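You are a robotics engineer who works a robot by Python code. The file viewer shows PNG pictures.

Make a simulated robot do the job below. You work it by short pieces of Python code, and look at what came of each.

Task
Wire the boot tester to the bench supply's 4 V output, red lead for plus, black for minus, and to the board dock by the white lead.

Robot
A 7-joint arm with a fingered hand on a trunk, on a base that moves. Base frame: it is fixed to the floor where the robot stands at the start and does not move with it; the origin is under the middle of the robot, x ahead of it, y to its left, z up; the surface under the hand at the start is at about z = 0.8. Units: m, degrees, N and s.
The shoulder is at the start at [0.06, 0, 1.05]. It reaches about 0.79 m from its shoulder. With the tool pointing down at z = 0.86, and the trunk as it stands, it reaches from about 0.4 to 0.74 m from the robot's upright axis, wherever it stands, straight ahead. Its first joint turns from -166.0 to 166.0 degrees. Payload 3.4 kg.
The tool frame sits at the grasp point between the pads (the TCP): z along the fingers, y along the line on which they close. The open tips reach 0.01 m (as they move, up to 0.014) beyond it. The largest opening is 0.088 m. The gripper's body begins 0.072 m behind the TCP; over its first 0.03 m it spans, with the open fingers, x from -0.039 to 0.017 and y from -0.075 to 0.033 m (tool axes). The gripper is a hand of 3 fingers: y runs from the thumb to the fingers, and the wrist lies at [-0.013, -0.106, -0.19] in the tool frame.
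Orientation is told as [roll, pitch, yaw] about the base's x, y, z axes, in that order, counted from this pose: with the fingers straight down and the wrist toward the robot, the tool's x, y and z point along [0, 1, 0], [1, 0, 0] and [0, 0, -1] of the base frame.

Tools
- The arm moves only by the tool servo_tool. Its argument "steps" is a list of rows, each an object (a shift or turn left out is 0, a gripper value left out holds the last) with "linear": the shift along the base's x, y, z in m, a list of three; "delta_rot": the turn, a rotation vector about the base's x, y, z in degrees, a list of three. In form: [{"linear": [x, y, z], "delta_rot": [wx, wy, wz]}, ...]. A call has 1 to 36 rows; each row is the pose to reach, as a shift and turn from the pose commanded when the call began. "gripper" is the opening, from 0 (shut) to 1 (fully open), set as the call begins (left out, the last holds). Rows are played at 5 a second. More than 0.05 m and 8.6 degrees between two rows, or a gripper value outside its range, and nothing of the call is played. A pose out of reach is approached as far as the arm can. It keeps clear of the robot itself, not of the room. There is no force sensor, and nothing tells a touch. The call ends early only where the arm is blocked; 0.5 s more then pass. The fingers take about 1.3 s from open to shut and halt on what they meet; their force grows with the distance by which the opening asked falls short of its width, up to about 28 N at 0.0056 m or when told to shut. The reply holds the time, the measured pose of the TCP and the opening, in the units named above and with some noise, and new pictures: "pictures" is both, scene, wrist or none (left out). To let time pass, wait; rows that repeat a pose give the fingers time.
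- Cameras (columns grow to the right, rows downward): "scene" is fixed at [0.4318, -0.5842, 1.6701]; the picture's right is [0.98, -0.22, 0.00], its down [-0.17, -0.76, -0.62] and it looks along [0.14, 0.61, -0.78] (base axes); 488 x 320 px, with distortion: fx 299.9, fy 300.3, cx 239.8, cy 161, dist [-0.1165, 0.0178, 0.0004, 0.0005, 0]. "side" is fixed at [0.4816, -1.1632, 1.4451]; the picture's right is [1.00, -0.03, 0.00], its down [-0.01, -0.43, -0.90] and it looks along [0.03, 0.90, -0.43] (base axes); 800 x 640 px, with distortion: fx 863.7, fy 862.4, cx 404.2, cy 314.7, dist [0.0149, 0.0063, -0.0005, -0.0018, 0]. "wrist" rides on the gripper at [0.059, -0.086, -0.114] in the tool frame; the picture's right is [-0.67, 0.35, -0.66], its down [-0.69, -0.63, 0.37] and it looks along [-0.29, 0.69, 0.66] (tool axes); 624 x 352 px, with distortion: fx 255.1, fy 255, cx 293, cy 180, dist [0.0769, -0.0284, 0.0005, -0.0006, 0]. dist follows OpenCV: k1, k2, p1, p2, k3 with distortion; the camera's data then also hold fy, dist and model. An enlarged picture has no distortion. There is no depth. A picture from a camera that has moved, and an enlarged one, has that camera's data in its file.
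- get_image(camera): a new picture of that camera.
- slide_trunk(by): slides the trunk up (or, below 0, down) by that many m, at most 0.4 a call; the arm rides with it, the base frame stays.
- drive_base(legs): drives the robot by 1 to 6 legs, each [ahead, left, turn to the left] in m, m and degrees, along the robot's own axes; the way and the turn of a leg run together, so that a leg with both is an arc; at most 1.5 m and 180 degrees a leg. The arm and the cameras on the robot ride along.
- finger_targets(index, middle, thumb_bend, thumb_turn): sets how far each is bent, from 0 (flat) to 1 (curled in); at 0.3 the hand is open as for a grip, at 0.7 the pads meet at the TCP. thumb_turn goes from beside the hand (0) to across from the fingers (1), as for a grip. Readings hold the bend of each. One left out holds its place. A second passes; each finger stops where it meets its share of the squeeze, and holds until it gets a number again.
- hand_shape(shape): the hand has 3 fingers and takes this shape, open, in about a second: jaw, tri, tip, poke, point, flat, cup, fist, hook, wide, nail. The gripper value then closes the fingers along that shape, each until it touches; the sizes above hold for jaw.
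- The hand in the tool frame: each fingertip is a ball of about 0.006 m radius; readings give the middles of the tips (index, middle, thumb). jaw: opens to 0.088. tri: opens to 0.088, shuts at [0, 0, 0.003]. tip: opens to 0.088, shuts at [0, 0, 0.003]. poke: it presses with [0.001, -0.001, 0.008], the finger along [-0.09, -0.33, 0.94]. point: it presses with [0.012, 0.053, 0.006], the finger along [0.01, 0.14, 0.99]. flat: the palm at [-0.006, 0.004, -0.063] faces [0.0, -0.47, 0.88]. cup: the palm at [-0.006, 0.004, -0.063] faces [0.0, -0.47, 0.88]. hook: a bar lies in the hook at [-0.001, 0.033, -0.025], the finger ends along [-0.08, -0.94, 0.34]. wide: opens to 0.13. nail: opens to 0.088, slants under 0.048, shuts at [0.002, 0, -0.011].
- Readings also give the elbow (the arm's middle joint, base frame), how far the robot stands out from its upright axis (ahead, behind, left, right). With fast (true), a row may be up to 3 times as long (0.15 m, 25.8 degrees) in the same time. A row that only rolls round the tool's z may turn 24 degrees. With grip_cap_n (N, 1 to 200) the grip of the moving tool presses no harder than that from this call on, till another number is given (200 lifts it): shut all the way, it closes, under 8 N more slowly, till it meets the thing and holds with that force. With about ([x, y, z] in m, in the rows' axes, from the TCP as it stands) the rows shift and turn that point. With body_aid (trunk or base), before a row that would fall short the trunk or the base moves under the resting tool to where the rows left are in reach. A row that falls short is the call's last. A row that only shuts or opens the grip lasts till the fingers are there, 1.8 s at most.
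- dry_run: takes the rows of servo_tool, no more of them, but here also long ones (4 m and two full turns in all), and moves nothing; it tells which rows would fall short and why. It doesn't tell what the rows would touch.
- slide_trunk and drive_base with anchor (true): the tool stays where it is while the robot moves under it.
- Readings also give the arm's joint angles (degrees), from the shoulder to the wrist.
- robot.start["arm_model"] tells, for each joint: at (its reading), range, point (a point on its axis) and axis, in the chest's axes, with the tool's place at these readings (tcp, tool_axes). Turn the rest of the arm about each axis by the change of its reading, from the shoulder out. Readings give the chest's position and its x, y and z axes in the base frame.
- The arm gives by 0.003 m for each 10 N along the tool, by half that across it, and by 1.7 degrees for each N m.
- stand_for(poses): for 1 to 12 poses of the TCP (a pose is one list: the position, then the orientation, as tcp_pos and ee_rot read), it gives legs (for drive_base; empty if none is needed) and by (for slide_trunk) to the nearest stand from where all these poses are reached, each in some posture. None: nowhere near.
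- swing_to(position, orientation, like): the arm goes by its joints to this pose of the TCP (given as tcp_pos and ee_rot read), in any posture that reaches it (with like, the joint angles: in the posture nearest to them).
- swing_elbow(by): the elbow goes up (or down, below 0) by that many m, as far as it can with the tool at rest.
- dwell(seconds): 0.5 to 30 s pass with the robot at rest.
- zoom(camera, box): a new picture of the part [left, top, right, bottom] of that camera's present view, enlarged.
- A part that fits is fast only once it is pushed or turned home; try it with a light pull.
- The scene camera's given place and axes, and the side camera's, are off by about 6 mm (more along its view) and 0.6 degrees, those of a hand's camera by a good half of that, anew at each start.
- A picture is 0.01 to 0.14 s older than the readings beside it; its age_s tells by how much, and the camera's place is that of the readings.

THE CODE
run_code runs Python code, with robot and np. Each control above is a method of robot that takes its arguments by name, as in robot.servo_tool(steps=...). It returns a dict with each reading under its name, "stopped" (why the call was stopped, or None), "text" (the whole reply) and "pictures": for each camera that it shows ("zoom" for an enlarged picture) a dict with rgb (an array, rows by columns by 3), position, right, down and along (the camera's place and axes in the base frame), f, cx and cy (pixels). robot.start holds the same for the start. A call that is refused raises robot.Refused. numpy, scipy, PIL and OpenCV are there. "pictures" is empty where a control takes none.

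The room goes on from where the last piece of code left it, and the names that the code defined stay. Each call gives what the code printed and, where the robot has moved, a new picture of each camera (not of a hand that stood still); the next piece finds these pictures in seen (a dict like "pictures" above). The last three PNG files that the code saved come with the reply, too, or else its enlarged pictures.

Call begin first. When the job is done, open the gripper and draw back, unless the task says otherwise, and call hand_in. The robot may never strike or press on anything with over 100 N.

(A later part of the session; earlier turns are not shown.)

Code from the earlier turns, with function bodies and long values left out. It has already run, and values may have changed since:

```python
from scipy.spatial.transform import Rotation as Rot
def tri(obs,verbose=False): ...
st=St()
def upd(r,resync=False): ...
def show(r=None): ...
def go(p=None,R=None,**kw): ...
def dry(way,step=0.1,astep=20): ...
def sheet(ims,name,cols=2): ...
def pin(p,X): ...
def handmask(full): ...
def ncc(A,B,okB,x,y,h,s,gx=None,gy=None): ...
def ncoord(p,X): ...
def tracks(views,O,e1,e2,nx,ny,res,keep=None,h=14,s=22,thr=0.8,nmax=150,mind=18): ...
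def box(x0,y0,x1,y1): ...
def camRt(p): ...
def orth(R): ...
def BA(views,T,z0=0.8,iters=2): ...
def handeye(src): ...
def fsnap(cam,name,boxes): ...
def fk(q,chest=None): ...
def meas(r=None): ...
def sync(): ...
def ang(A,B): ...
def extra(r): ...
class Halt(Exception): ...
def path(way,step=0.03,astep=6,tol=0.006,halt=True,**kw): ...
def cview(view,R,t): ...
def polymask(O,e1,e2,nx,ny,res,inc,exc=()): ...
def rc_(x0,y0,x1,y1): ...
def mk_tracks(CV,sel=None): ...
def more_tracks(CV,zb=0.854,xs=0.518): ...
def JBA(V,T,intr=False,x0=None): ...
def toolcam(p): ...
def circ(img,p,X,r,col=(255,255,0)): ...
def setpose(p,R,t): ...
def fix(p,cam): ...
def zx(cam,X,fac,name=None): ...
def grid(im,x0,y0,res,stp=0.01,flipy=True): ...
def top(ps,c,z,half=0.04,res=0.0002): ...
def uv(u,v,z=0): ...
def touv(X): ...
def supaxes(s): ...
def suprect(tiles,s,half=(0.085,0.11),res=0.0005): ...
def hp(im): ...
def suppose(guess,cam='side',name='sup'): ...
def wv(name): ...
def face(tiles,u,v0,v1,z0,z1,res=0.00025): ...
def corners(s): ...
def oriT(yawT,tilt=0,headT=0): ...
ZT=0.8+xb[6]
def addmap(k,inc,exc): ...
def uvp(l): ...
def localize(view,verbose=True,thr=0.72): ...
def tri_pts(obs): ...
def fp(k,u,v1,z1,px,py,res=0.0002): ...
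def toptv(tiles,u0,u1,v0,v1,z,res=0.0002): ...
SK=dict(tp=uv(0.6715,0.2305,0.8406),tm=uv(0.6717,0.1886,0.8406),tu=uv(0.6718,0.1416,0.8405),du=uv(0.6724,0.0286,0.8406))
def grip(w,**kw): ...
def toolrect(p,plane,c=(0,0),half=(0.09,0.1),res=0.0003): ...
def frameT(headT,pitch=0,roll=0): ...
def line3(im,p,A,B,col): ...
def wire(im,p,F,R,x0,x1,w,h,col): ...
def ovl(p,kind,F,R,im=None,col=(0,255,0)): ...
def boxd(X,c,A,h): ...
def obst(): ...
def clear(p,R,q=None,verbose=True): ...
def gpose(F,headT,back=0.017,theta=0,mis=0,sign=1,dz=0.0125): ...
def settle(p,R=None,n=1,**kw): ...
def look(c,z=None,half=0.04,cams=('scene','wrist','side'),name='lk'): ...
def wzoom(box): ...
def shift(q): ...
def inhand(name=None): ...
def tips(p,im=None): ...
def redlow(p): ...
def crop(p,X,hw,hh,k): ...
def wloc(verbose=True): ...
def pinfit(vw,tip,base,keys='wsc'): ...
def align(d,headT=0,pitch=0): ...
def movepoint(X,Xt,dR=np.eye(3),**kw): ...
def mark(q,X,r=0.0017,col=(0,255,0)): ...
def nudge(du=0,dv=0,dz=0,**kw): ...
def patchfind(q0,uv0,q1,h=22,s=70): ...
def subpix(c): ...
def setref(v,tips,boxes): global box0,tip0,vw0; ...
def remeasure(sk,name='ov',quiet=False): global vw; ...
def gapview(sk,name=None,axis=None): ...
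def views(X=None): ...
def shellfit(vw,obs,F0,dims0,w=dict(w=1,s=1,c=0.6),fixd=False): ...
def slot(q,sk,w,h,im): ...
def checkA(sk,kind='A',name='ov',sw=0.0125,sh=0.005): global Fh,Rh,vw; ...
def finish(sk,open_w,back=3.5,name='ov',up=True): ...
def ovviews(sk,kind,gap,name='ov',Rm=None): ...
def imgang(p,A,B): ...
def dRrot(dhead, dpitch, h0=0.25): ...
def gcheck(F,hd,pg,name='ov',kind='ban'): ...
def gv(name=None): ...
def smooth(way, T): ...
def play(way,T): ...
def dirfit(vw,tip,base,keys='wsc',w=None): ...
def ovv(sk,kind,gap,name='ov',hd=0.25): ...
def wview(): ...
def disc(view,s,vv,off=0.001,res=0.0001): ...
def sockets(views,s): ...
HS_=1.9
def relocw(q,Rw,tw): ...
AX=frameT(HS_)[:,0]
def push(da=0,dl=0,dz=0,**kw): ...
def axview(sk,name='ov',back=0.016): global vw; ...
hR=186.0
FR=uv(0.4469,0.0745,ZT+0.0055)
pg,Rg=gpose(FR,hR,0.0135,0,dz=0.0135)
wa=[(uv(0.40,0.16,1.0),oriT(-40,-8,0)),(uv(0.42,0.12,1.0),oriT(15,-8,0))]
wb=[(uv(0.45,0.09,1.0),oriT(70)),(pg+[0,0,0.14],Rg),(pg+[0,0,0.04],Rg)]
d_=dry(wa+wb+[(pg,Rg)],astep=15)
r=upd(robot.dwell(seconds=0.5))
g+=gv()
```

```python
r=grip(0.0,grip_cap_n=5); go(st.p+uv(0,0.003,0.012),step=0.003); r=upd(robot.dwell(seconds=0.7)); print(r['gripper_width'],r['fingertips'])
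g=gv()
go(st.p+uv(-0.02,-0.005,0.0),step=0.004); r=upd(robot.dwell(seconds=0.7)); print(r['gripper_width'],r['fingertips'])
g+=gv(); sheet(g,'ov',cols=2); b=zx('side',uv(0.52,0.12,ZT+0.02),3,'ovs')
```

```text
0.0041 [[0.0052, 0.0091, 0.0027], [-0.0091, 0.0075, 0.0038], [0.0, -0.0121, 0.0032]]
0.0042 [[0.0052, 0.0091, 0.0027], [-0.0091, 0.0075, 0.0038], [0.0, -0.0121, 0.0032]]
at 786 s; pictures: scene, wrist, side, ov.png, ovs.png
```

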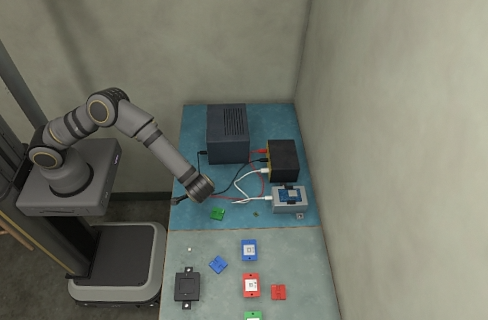

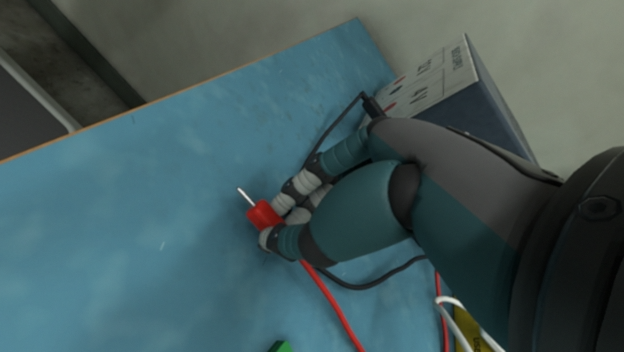

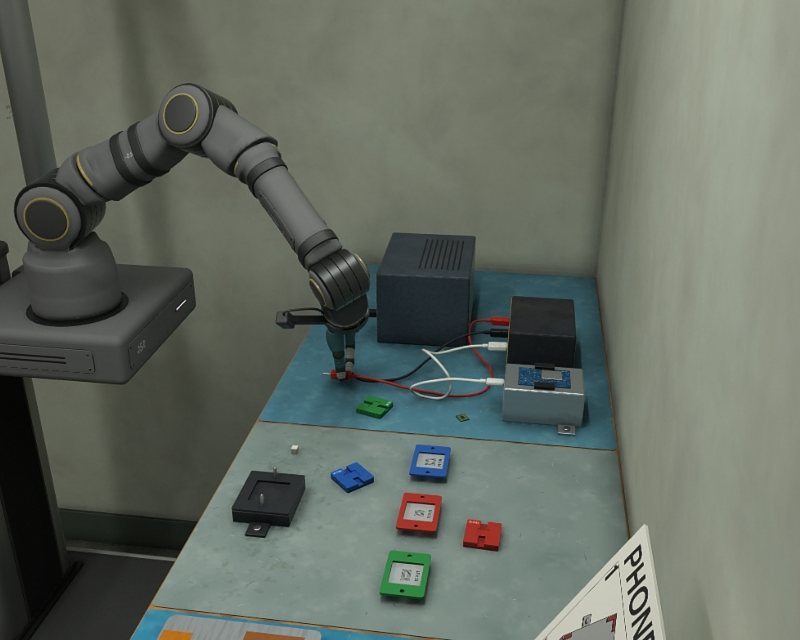

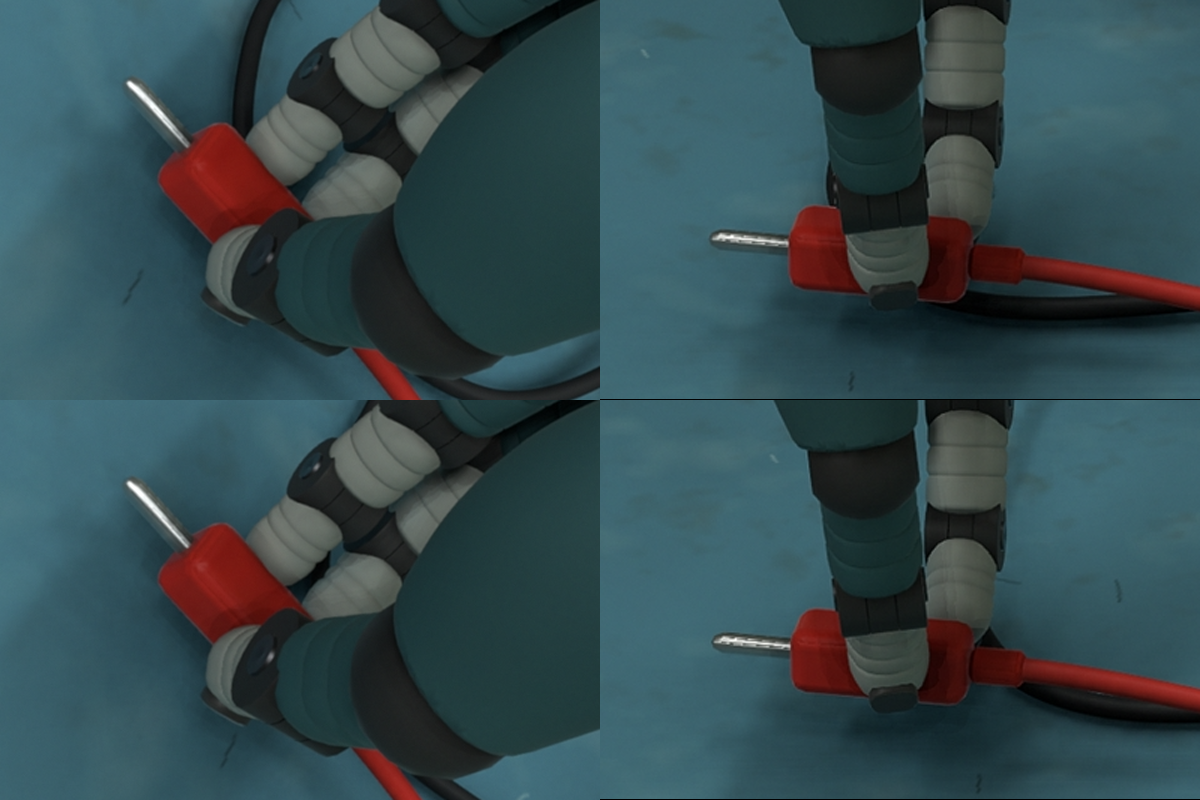

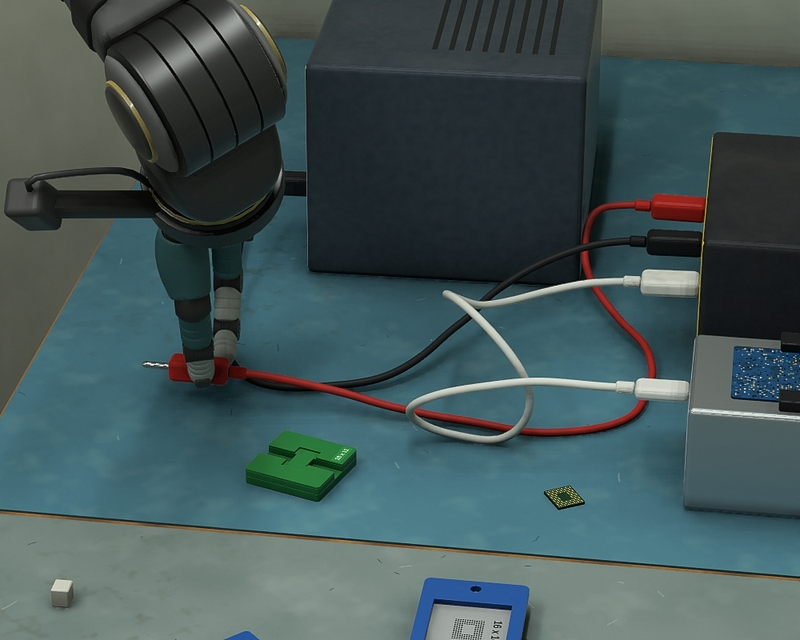

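```python
go(uv(0.392,0.056,st.p[2]),step=0.005); go(uv(0.392,0.056,ZT+0.0135),step=0.003); r=upd(robot.dwell(seconds=0.5))
r=grip(0.028,grip_cap_n=10); r=upd(robot.dwell(seconds=0.7))
go(st.p+[0,0,0.025],step=0.008); go(st.p+uv(0.03,0,0.06)); r=upd(robot.dwell(seconds=0.5))
ps=look((0.392,0.056),half=0.04,cams=('scene','side','wrist'),name='lk0')
```

```text
at 795 s; pictures: scene, wrist, side, lk0.png
```

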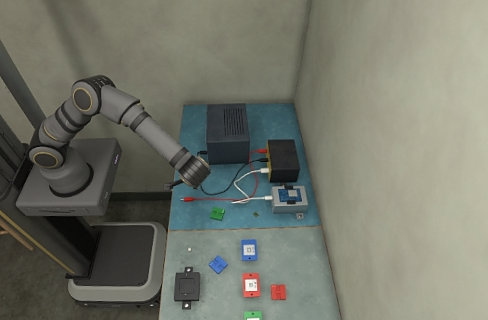

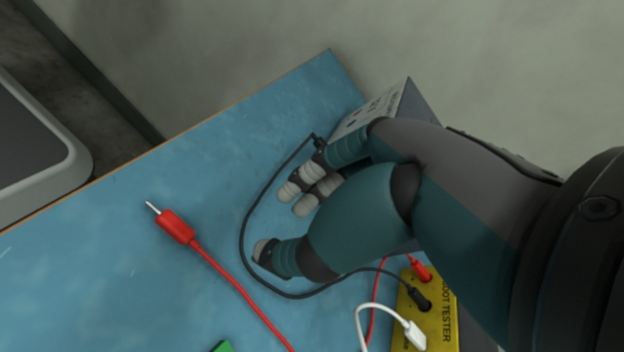

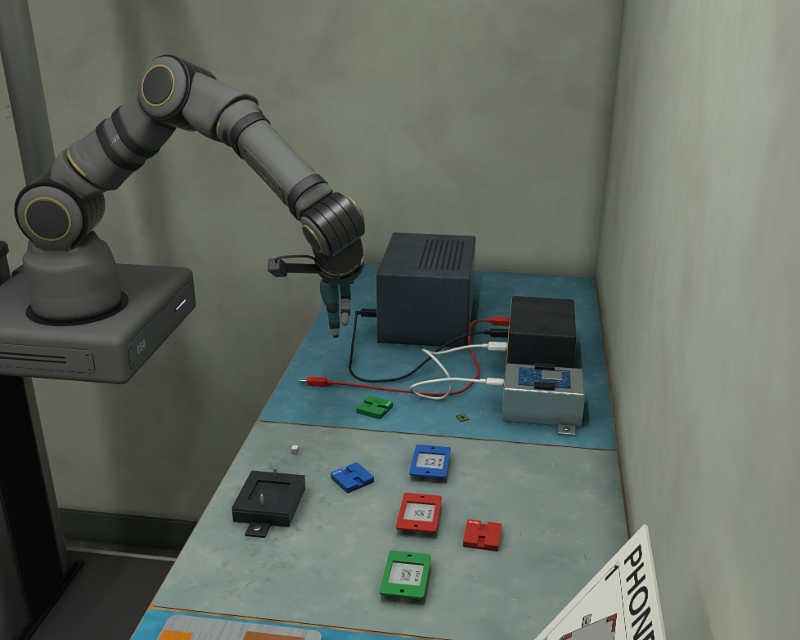

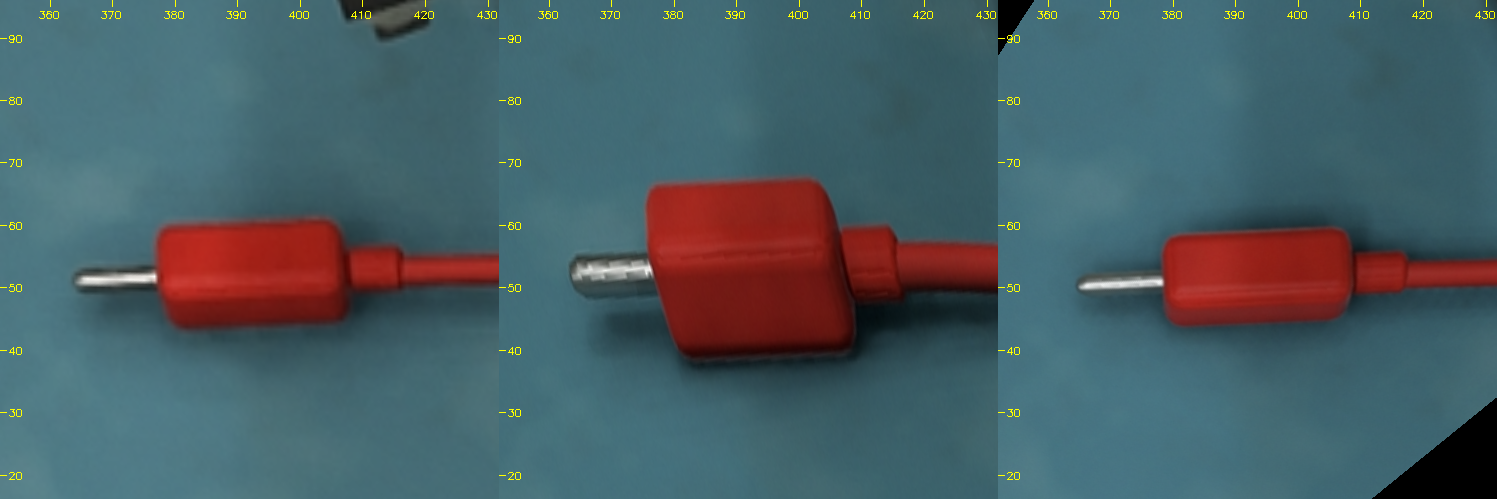

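```python
hR=182.3; FR=uv(0.378,0.0516,ZT+0.0055)
pg,Rg=gpose(FR,hR,0.0148,4,dz=0.0115)
go(pg+[0,0,0.04],Rg,step=0.015); print(settle(pg+[0,0,0.018],Rg,step=0.008))
go(pg+[0,0,0.007],Rg,step=0.006); go(pg+[0,0,0.0004],Rg,step=0.003); r=upd(robot.dwell(seconds=0.5)); print(touv(r['tcp_pos']),touv(pg),r['fingertips'])
g=gv()
r=grip(0.0,grip_cap_n=6); r=upd(robot.dwell(seconds=0.8)); print(r['gripper_width'],r['fingertips'])
g+=gv()
go(st.p+[0,0,0.012],step=0.004); r=grip(0.0,grip_cap_n=8); r=upd(robot.dwell(seconds=0.7)); print(r['gripper_width'],r['fingertips'])
g+=gv(); sheet(g,'ov',cols=2)
```

```text
[ 0.0016 -0.0005 -0.    ]
[0.3944 0.0532 0.8112] [0.3928 0.0522 0.8101] [[0.0048, 0.0204, 0.0044], [-0.0094, 0.02, 0.0029], [0.0, -0.0205, 0.0024]]
0.0056 [[0.0049, 0.006, 0.0045], [-0.0088, 0.0083, 0.0028], [0.0003, -0.0136, 0.0033]]
0.0052 [[0.0062, 0.0065, 0.0034], [-0.0097, 0.0081, 0.0031], [-0.0005, -0.0118, 0.0022]]
at 805 s; pictures: scene, wrist, side, ov.png
```

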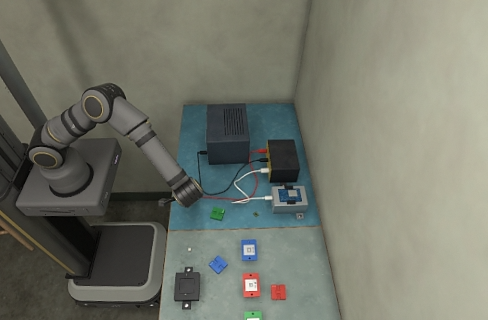

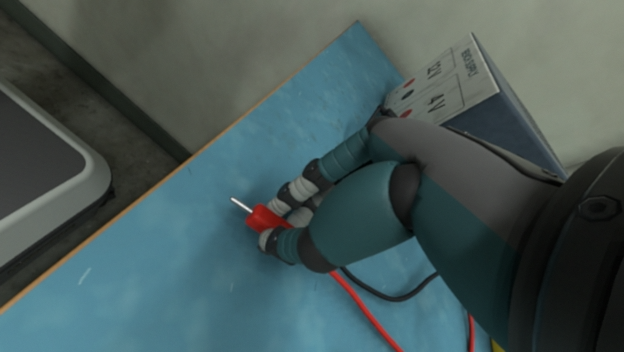

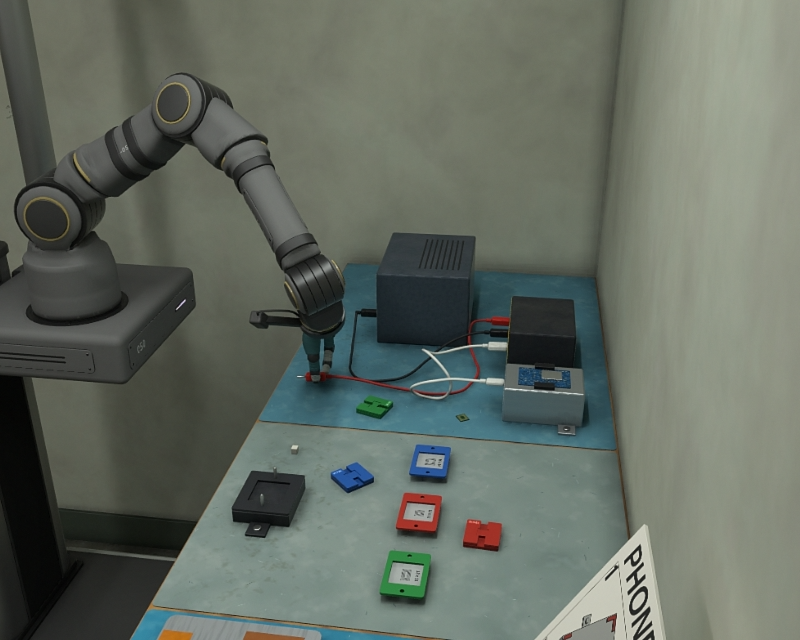

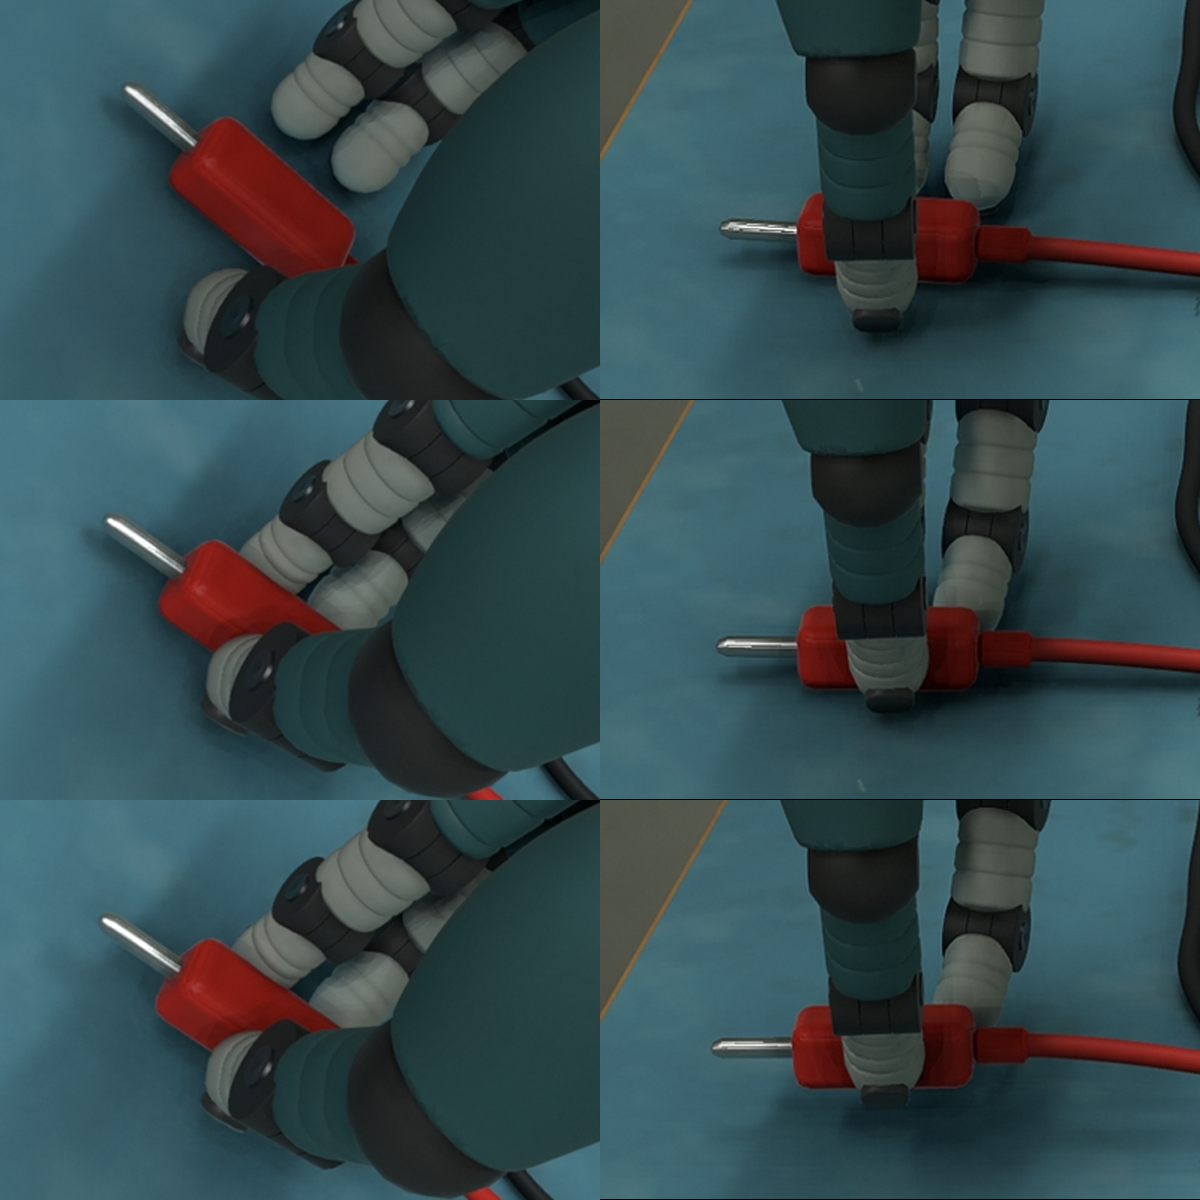

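```python
way1=[(uv(0.40,0.075,0.87),Rg),(uv(0.40,0.11,0.92),oriT(65,-5,0)),(uv(0.40,0.14,0.95),oriT(10,-10,0))]
for w in way1: clear(*w)
d_=dry(way1,step=0.05,astep=9)
if 'every row is in reach' in d_['text']:
    path(way1,step=0.01,astep=4); r=upd(robot.dwell(seconds=0.5)); show(); print(st.last['fingertips'])
    gv('ov'); b=zx('side',uv(0.52,0.12,ZT+0.05),2.6,'ovs')
```

```text
clear {}
clear {'sup': (0.065, 'h1')}
clear {'sup': (0.064, 'h0')}
every row is in reach
fingertips at the last pose, as now bent (base frame): [[0.427, 0.066, 0.946], [0.429, 0.05, 0.946], [0.408, 0.06, 0.951]]
t 811.4 tcp [0.4226, 0.0602, 0.9488] rot [1.9, 9.7, -0.6] w 0.0057 stopped None 
  q [-65.3, 10.0, -65.7, 120.1, 28.2, 31.3, -28.3] elbow [0.0822, 0.1157, 1.3018] trunk [-0.519, 0.071] base [-0.0345, 0.095, -10.7]
[[0.0062, 0.0044, 0.0043], [-0.0097, 0.0081, 0.0031], [0.0002, -0.0139, 0.0015]]
at 811 s; pictures: scene, wrist, side, ov.png, ovs.png
```

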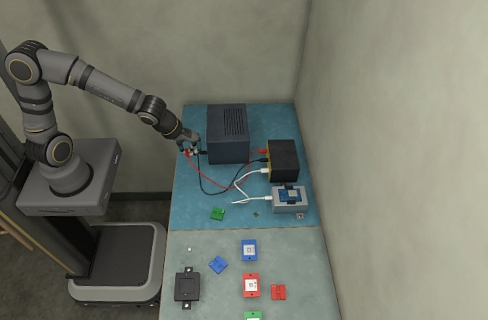

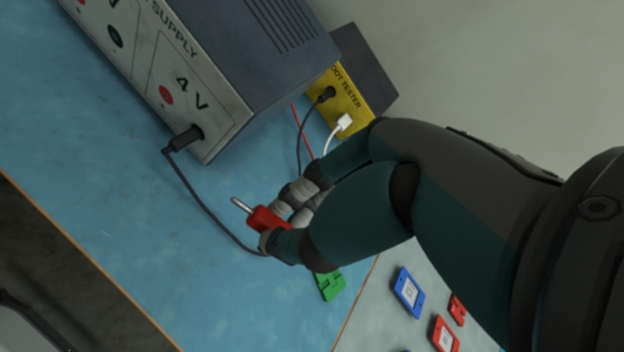

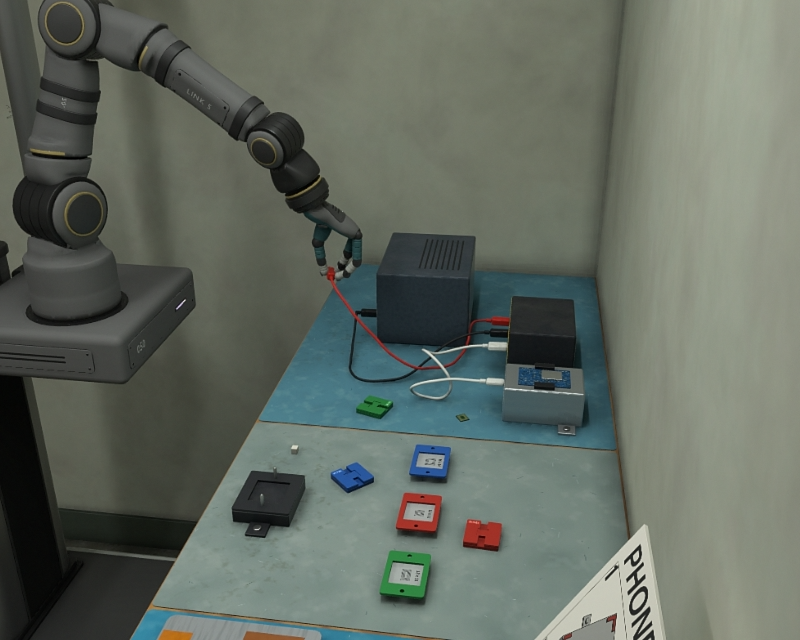

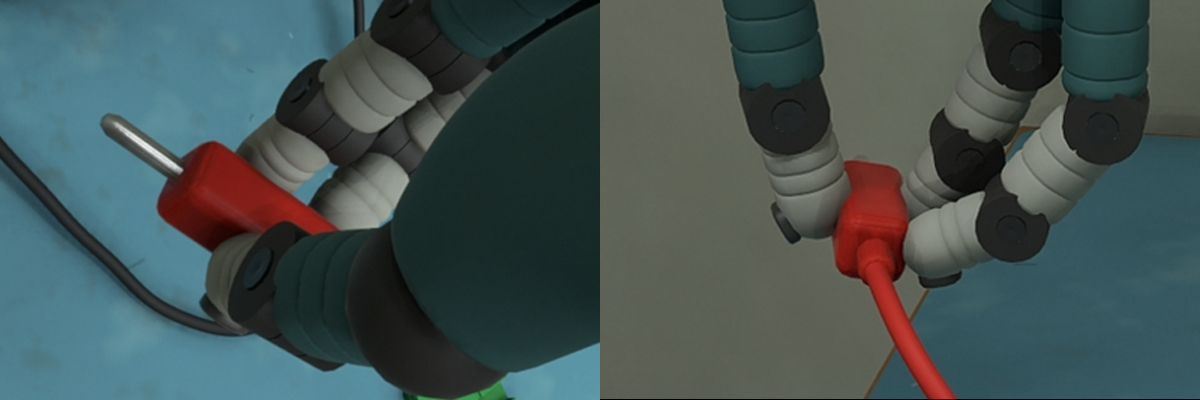

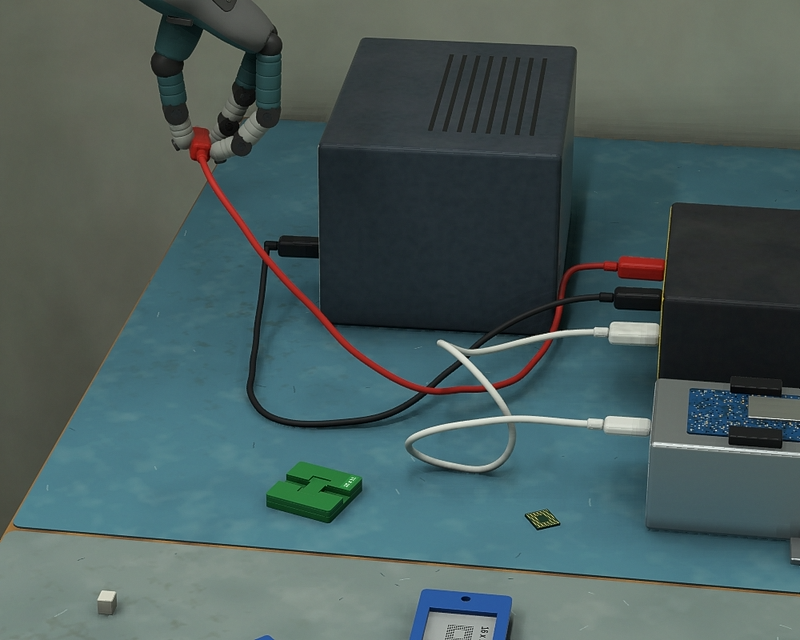

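```python
sk=SK['sp']
way2=[(uv(0.39,0.17,0.945),oriT(-40,-10,0)),(uv(0.385,0.21,0.93),oriT(-78,-3,0)),(uv(0.385,0.255,0.895),oriT(-94,4,2)),(uv(0.39,0.268,0.86),oriT(-94,4,2)),(uv(0.394,0.268,0.847),oriT(-94,4,2))]
for w in way2: clear(*w)
d_=dry(way2+[(uv(0.44,0.268,0.847),oriT(-94,12,2))],step=0.05,astep=9)
if 'every row is in reach' in d_['text']:
    path(way2,step=0.01,astep=4); r=upd(robot.dwell(seconds=0.7)); show(); print(r['fingertips'])
    vw=views(); sheet([vw[k]['rgb'] for k in 'wsc'],'ov',cols=3); b=zx('side',uv(0.50,0.15,ZT+0.05),2.6,'ovs')
```

```text
clear {'sup': (0.064, 'h0')}
clear {'sup': (0.06, 'h0')}
clear {'sup': (0.055, 'h4')}
clear {'sup': (0.039, 'h11')}
clear {'sup': (0.025, 'h11')}
every row is in reach
fingertips at the last pose, as now bent (base frame): [[0.49, 0.172, 0.845], [0.474, 0.173, 0.842], [0.489, 0.192, 0.846]]
t 819.9 tcp [0.4395, 0.1889, 0.8473] rot [4.3, 0.4, -104.9] w 0.0058 stopped None 
  q [-82.5, 77.7, -76.6, 85.4, 38.9, 79.4, 103.2] elbow [0.1362, 0.3202, 1.0904] trunk [-0.519, 0.071] base [-0.0345, 0.095, -10.7]
[[0.0062, 0.0044, 0.0043], [-0.0097, 0.0081, 0.0031], [0.0011, -0.0135, 0.0029]]
at 820 s; pictures: scene, wrist, side, ov.png, ovs.png
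```

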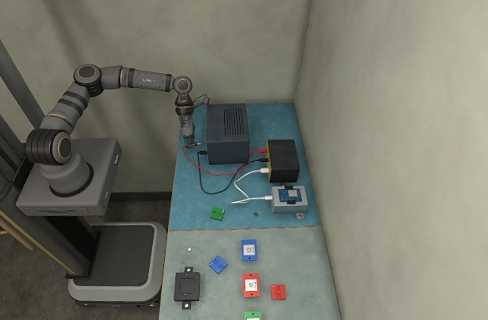

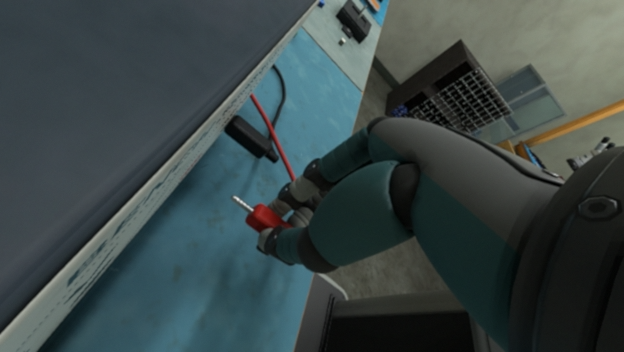

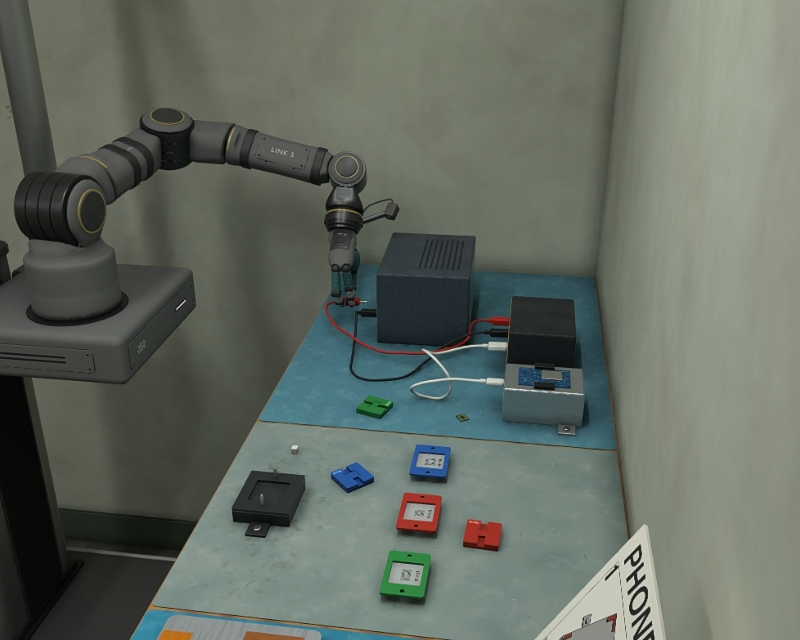

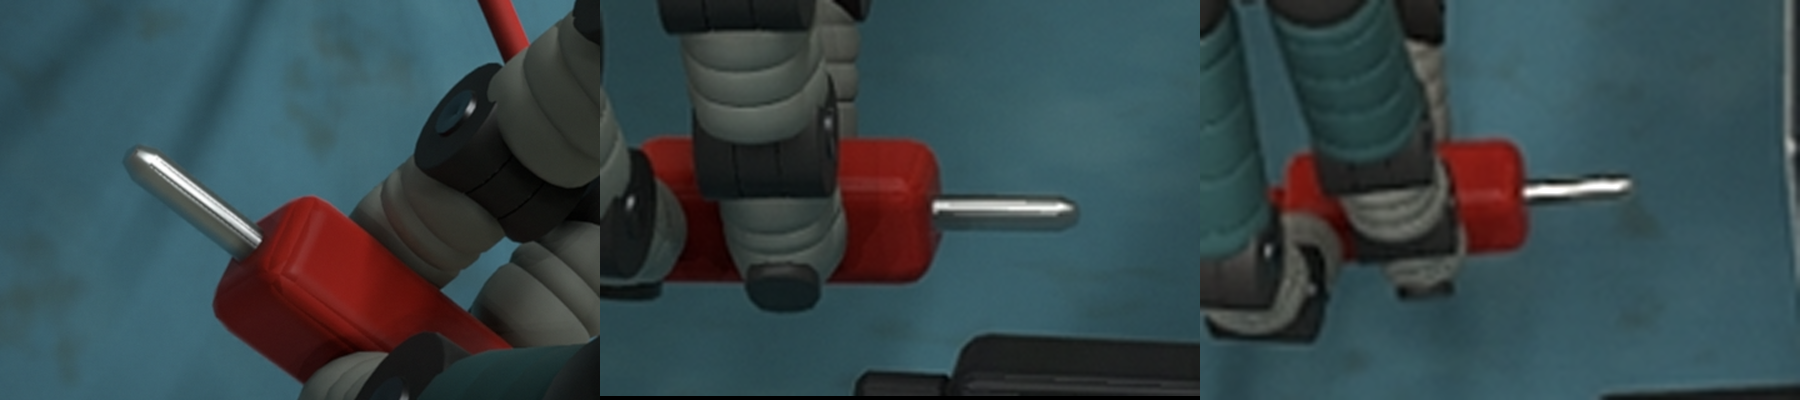

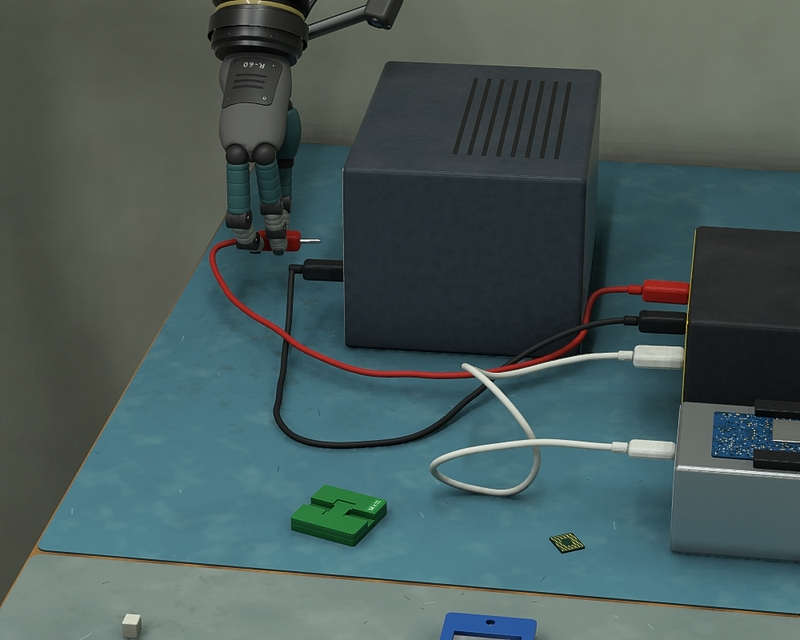

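```python
tp_=[(131,152),(479,214),(434,186)]; bs_=[(250,246),(334,212),(324,194)]
T,B=pinfit(vw,tp_,bs_); d=dirfit(vw,tp_,bs_)
t,R=meas(); TIP_T=R.T@(T-t); print(TIP_T)
X,e=tri([(vw['s'],*tp_[1]),(vw['c'],*tp_[2])]); print('sc',(touv(X)-touv(sk))*1e3,'wsc',(touv(T)-touv(sk))*1e3)
dR=align(d,HS_,0.5); print(np.degrees(Rot.from_matrix(dR).as_rotvec()))
movepoint(T,sk-0.0125*AX,dR,step=0.003,astep=1); r=upd(robot.dwell(seconds=0.7)); t,R=meas(); print('rd',(touv(t+R@TIP_T)-touv(sk))*1e3,r['ee_rot'])
clear(t,R)
ims=axview(sk,back=0.022)
```

```text
tip [0.4273 0.2731 0.8408] [0.89 0.55 0.37] base [0.4134 0.273  0.84  ] [0.67 0.35 0.41] len 13.9 head 0.6 pitch 3.3
head 0.5 pitch 3.4 res [ 0.2  0.4 -0.4]
[ 0.031  -0.006   0.0089]
sc [-25.2238   0.8187   0.2589] wsc [-25.7076   1.0497   0.1718]
[0.4542 2.9129 1.4041]
rd [-12.7632  -3.3761  -0.8142] [1.3, 0.0, -103.4]
clear {'sup': (0.023, 'h5')}
at 822 s; pictures: scene, wrist, side, ov.png
```

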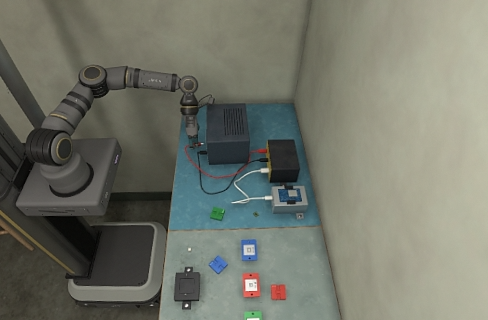

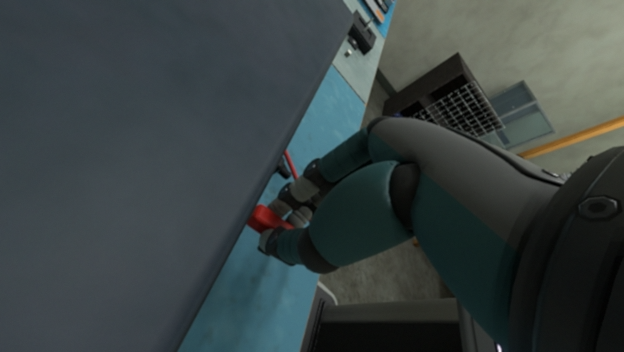

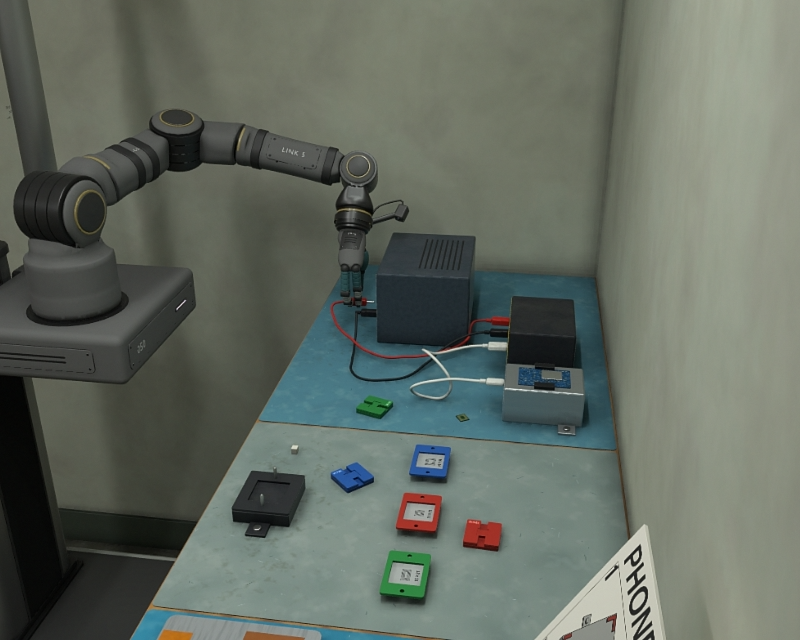

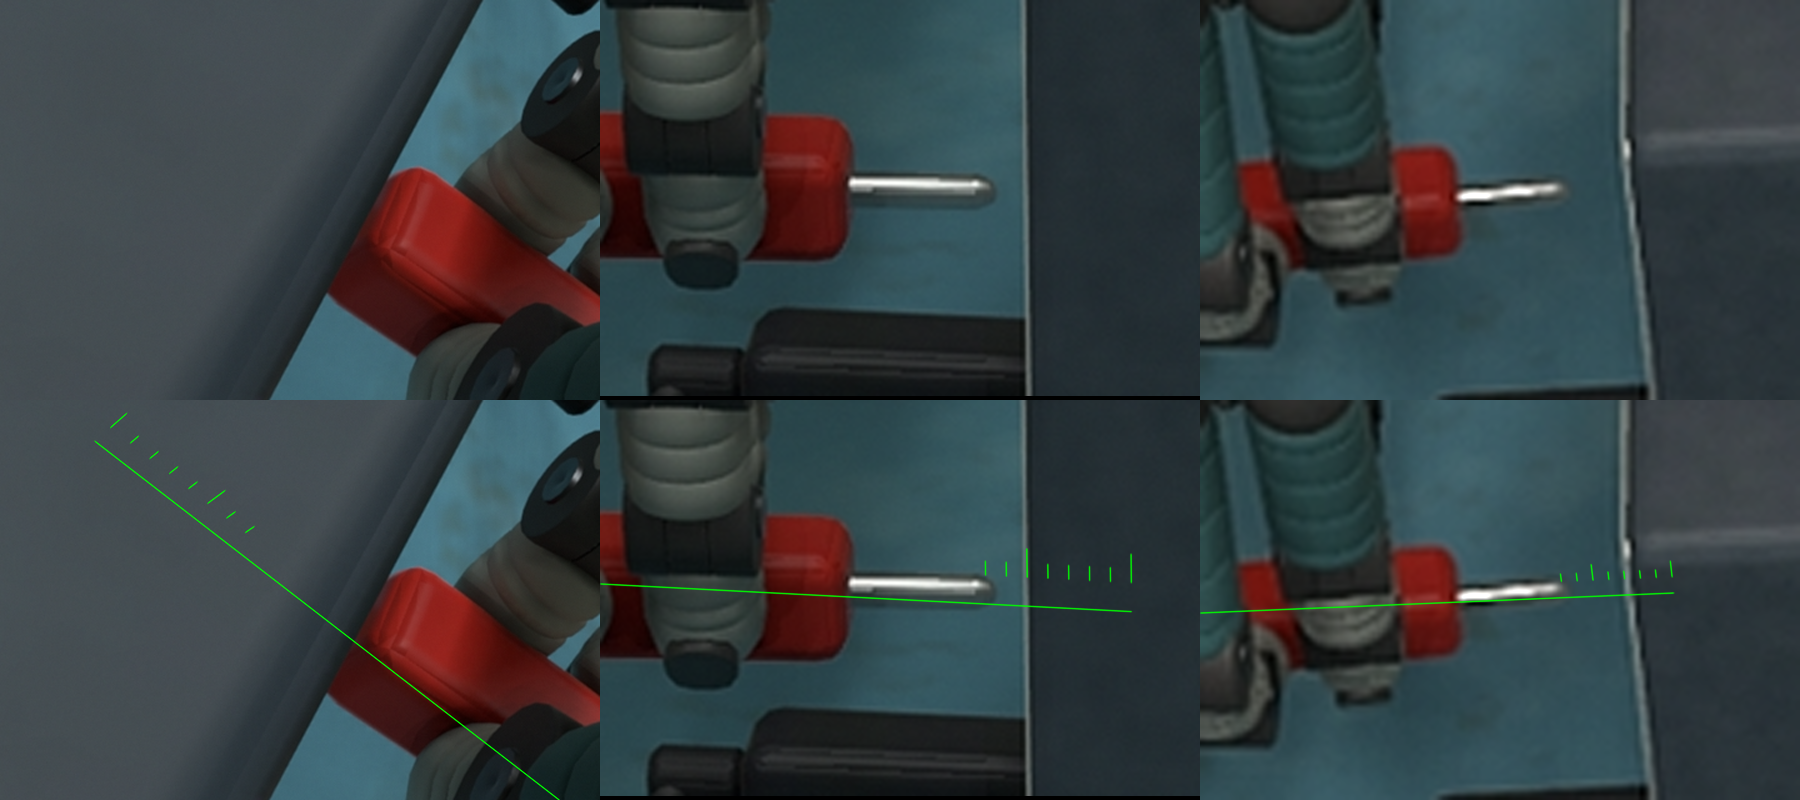

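```python
r=push(4,0,-1.0,step=0.002); ims=axview(sk,None,back=0.018)[1:]; t,R=meas(); print('rd',(touv(t+R@TIP_T)-touv(sk))*1e3)
r=push(5,0,0,step=0.0015); ims+=axview(sk,None,back=0.018)[1:]; t,R=meas(); print('rd',(touv(t+R@TIP_T)-touv(sk))*1e3)
sheet(ims,'ov',cols=2)
```

```text
rd [-8.4902 -0.2025 -0.9142]
rd [-2.437  -1.4708  0.5858]
at 825 s; pictures: scene, wrist, side, ov.png
```

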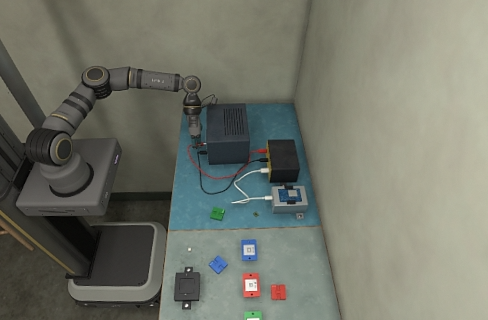

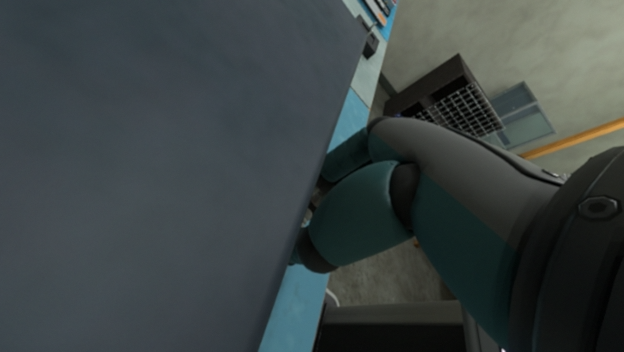

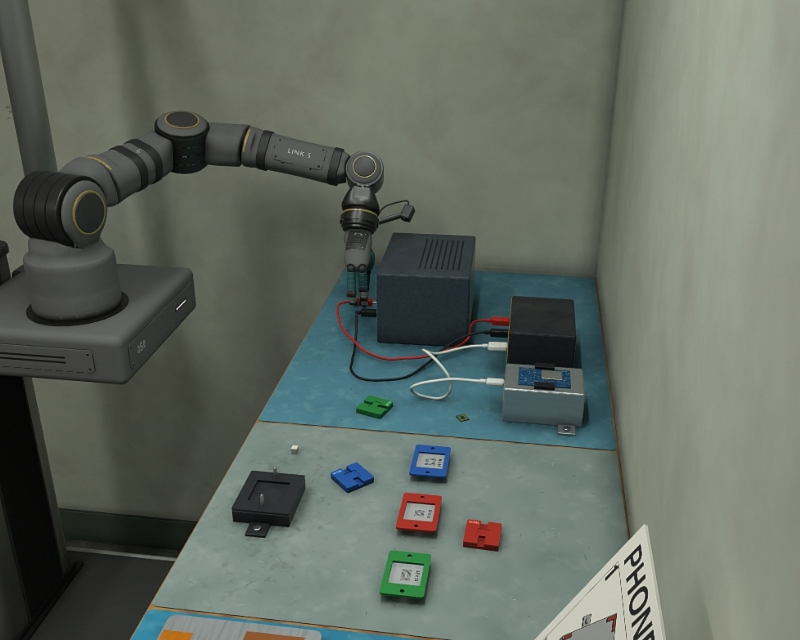

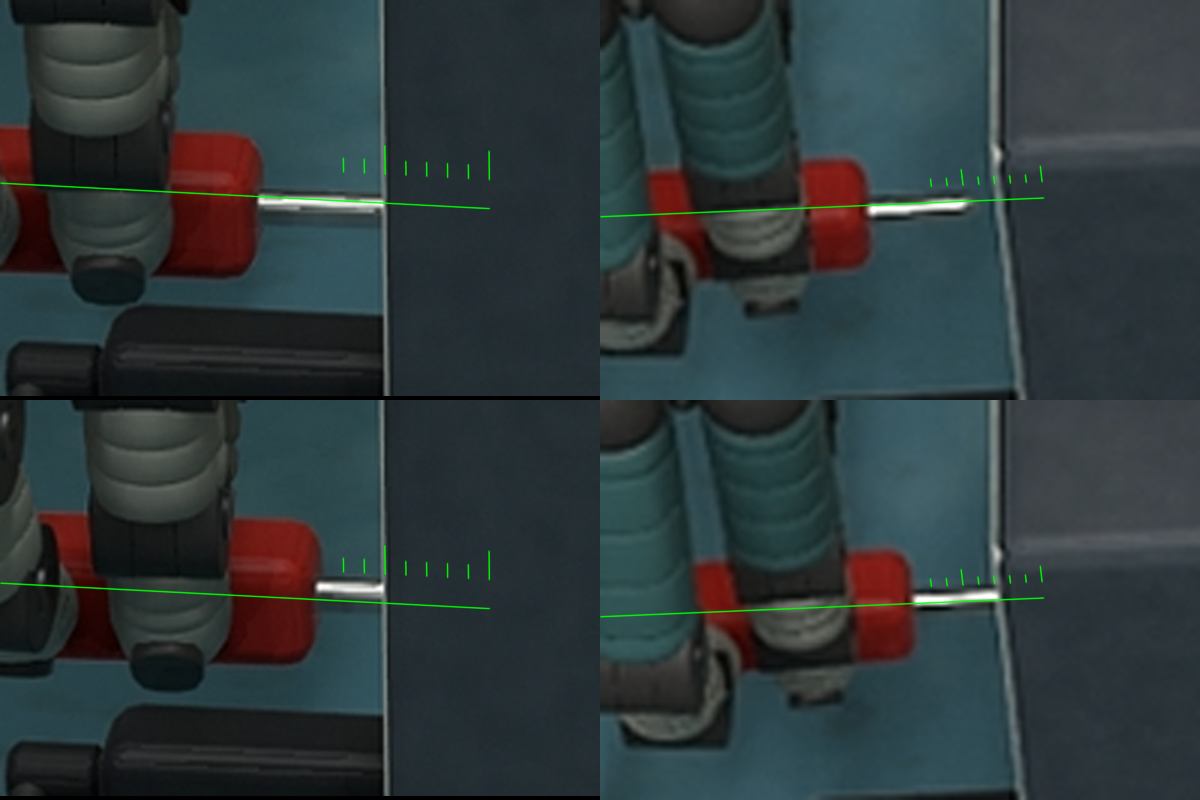

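```python
ims=[]
for da,dz in ((1,-0.6),(2.5,0),(2.5,0)):
    r=push(da,0,dz,step=0.0012); t,R=meas(); print('rd',(touv(t+R@TIP_T)-touv(sk))*1e3,'lag',((st.p-t)@AX*1e3).round(1)); ims+=axview(sk,None,back=0.02)[1:]
sheet(ims,'ov',cols=2)
```

```text
rd [-2.0416 -0.8846 -1.1142] lag -1.9
rd [ 0.7833 -0.743  -2.3142] lag -2.2
rd [ 2.553   0.1104 -0.7142] lag -1.5
at 829 s; pictures: scene, wrist, side, ov.png
```

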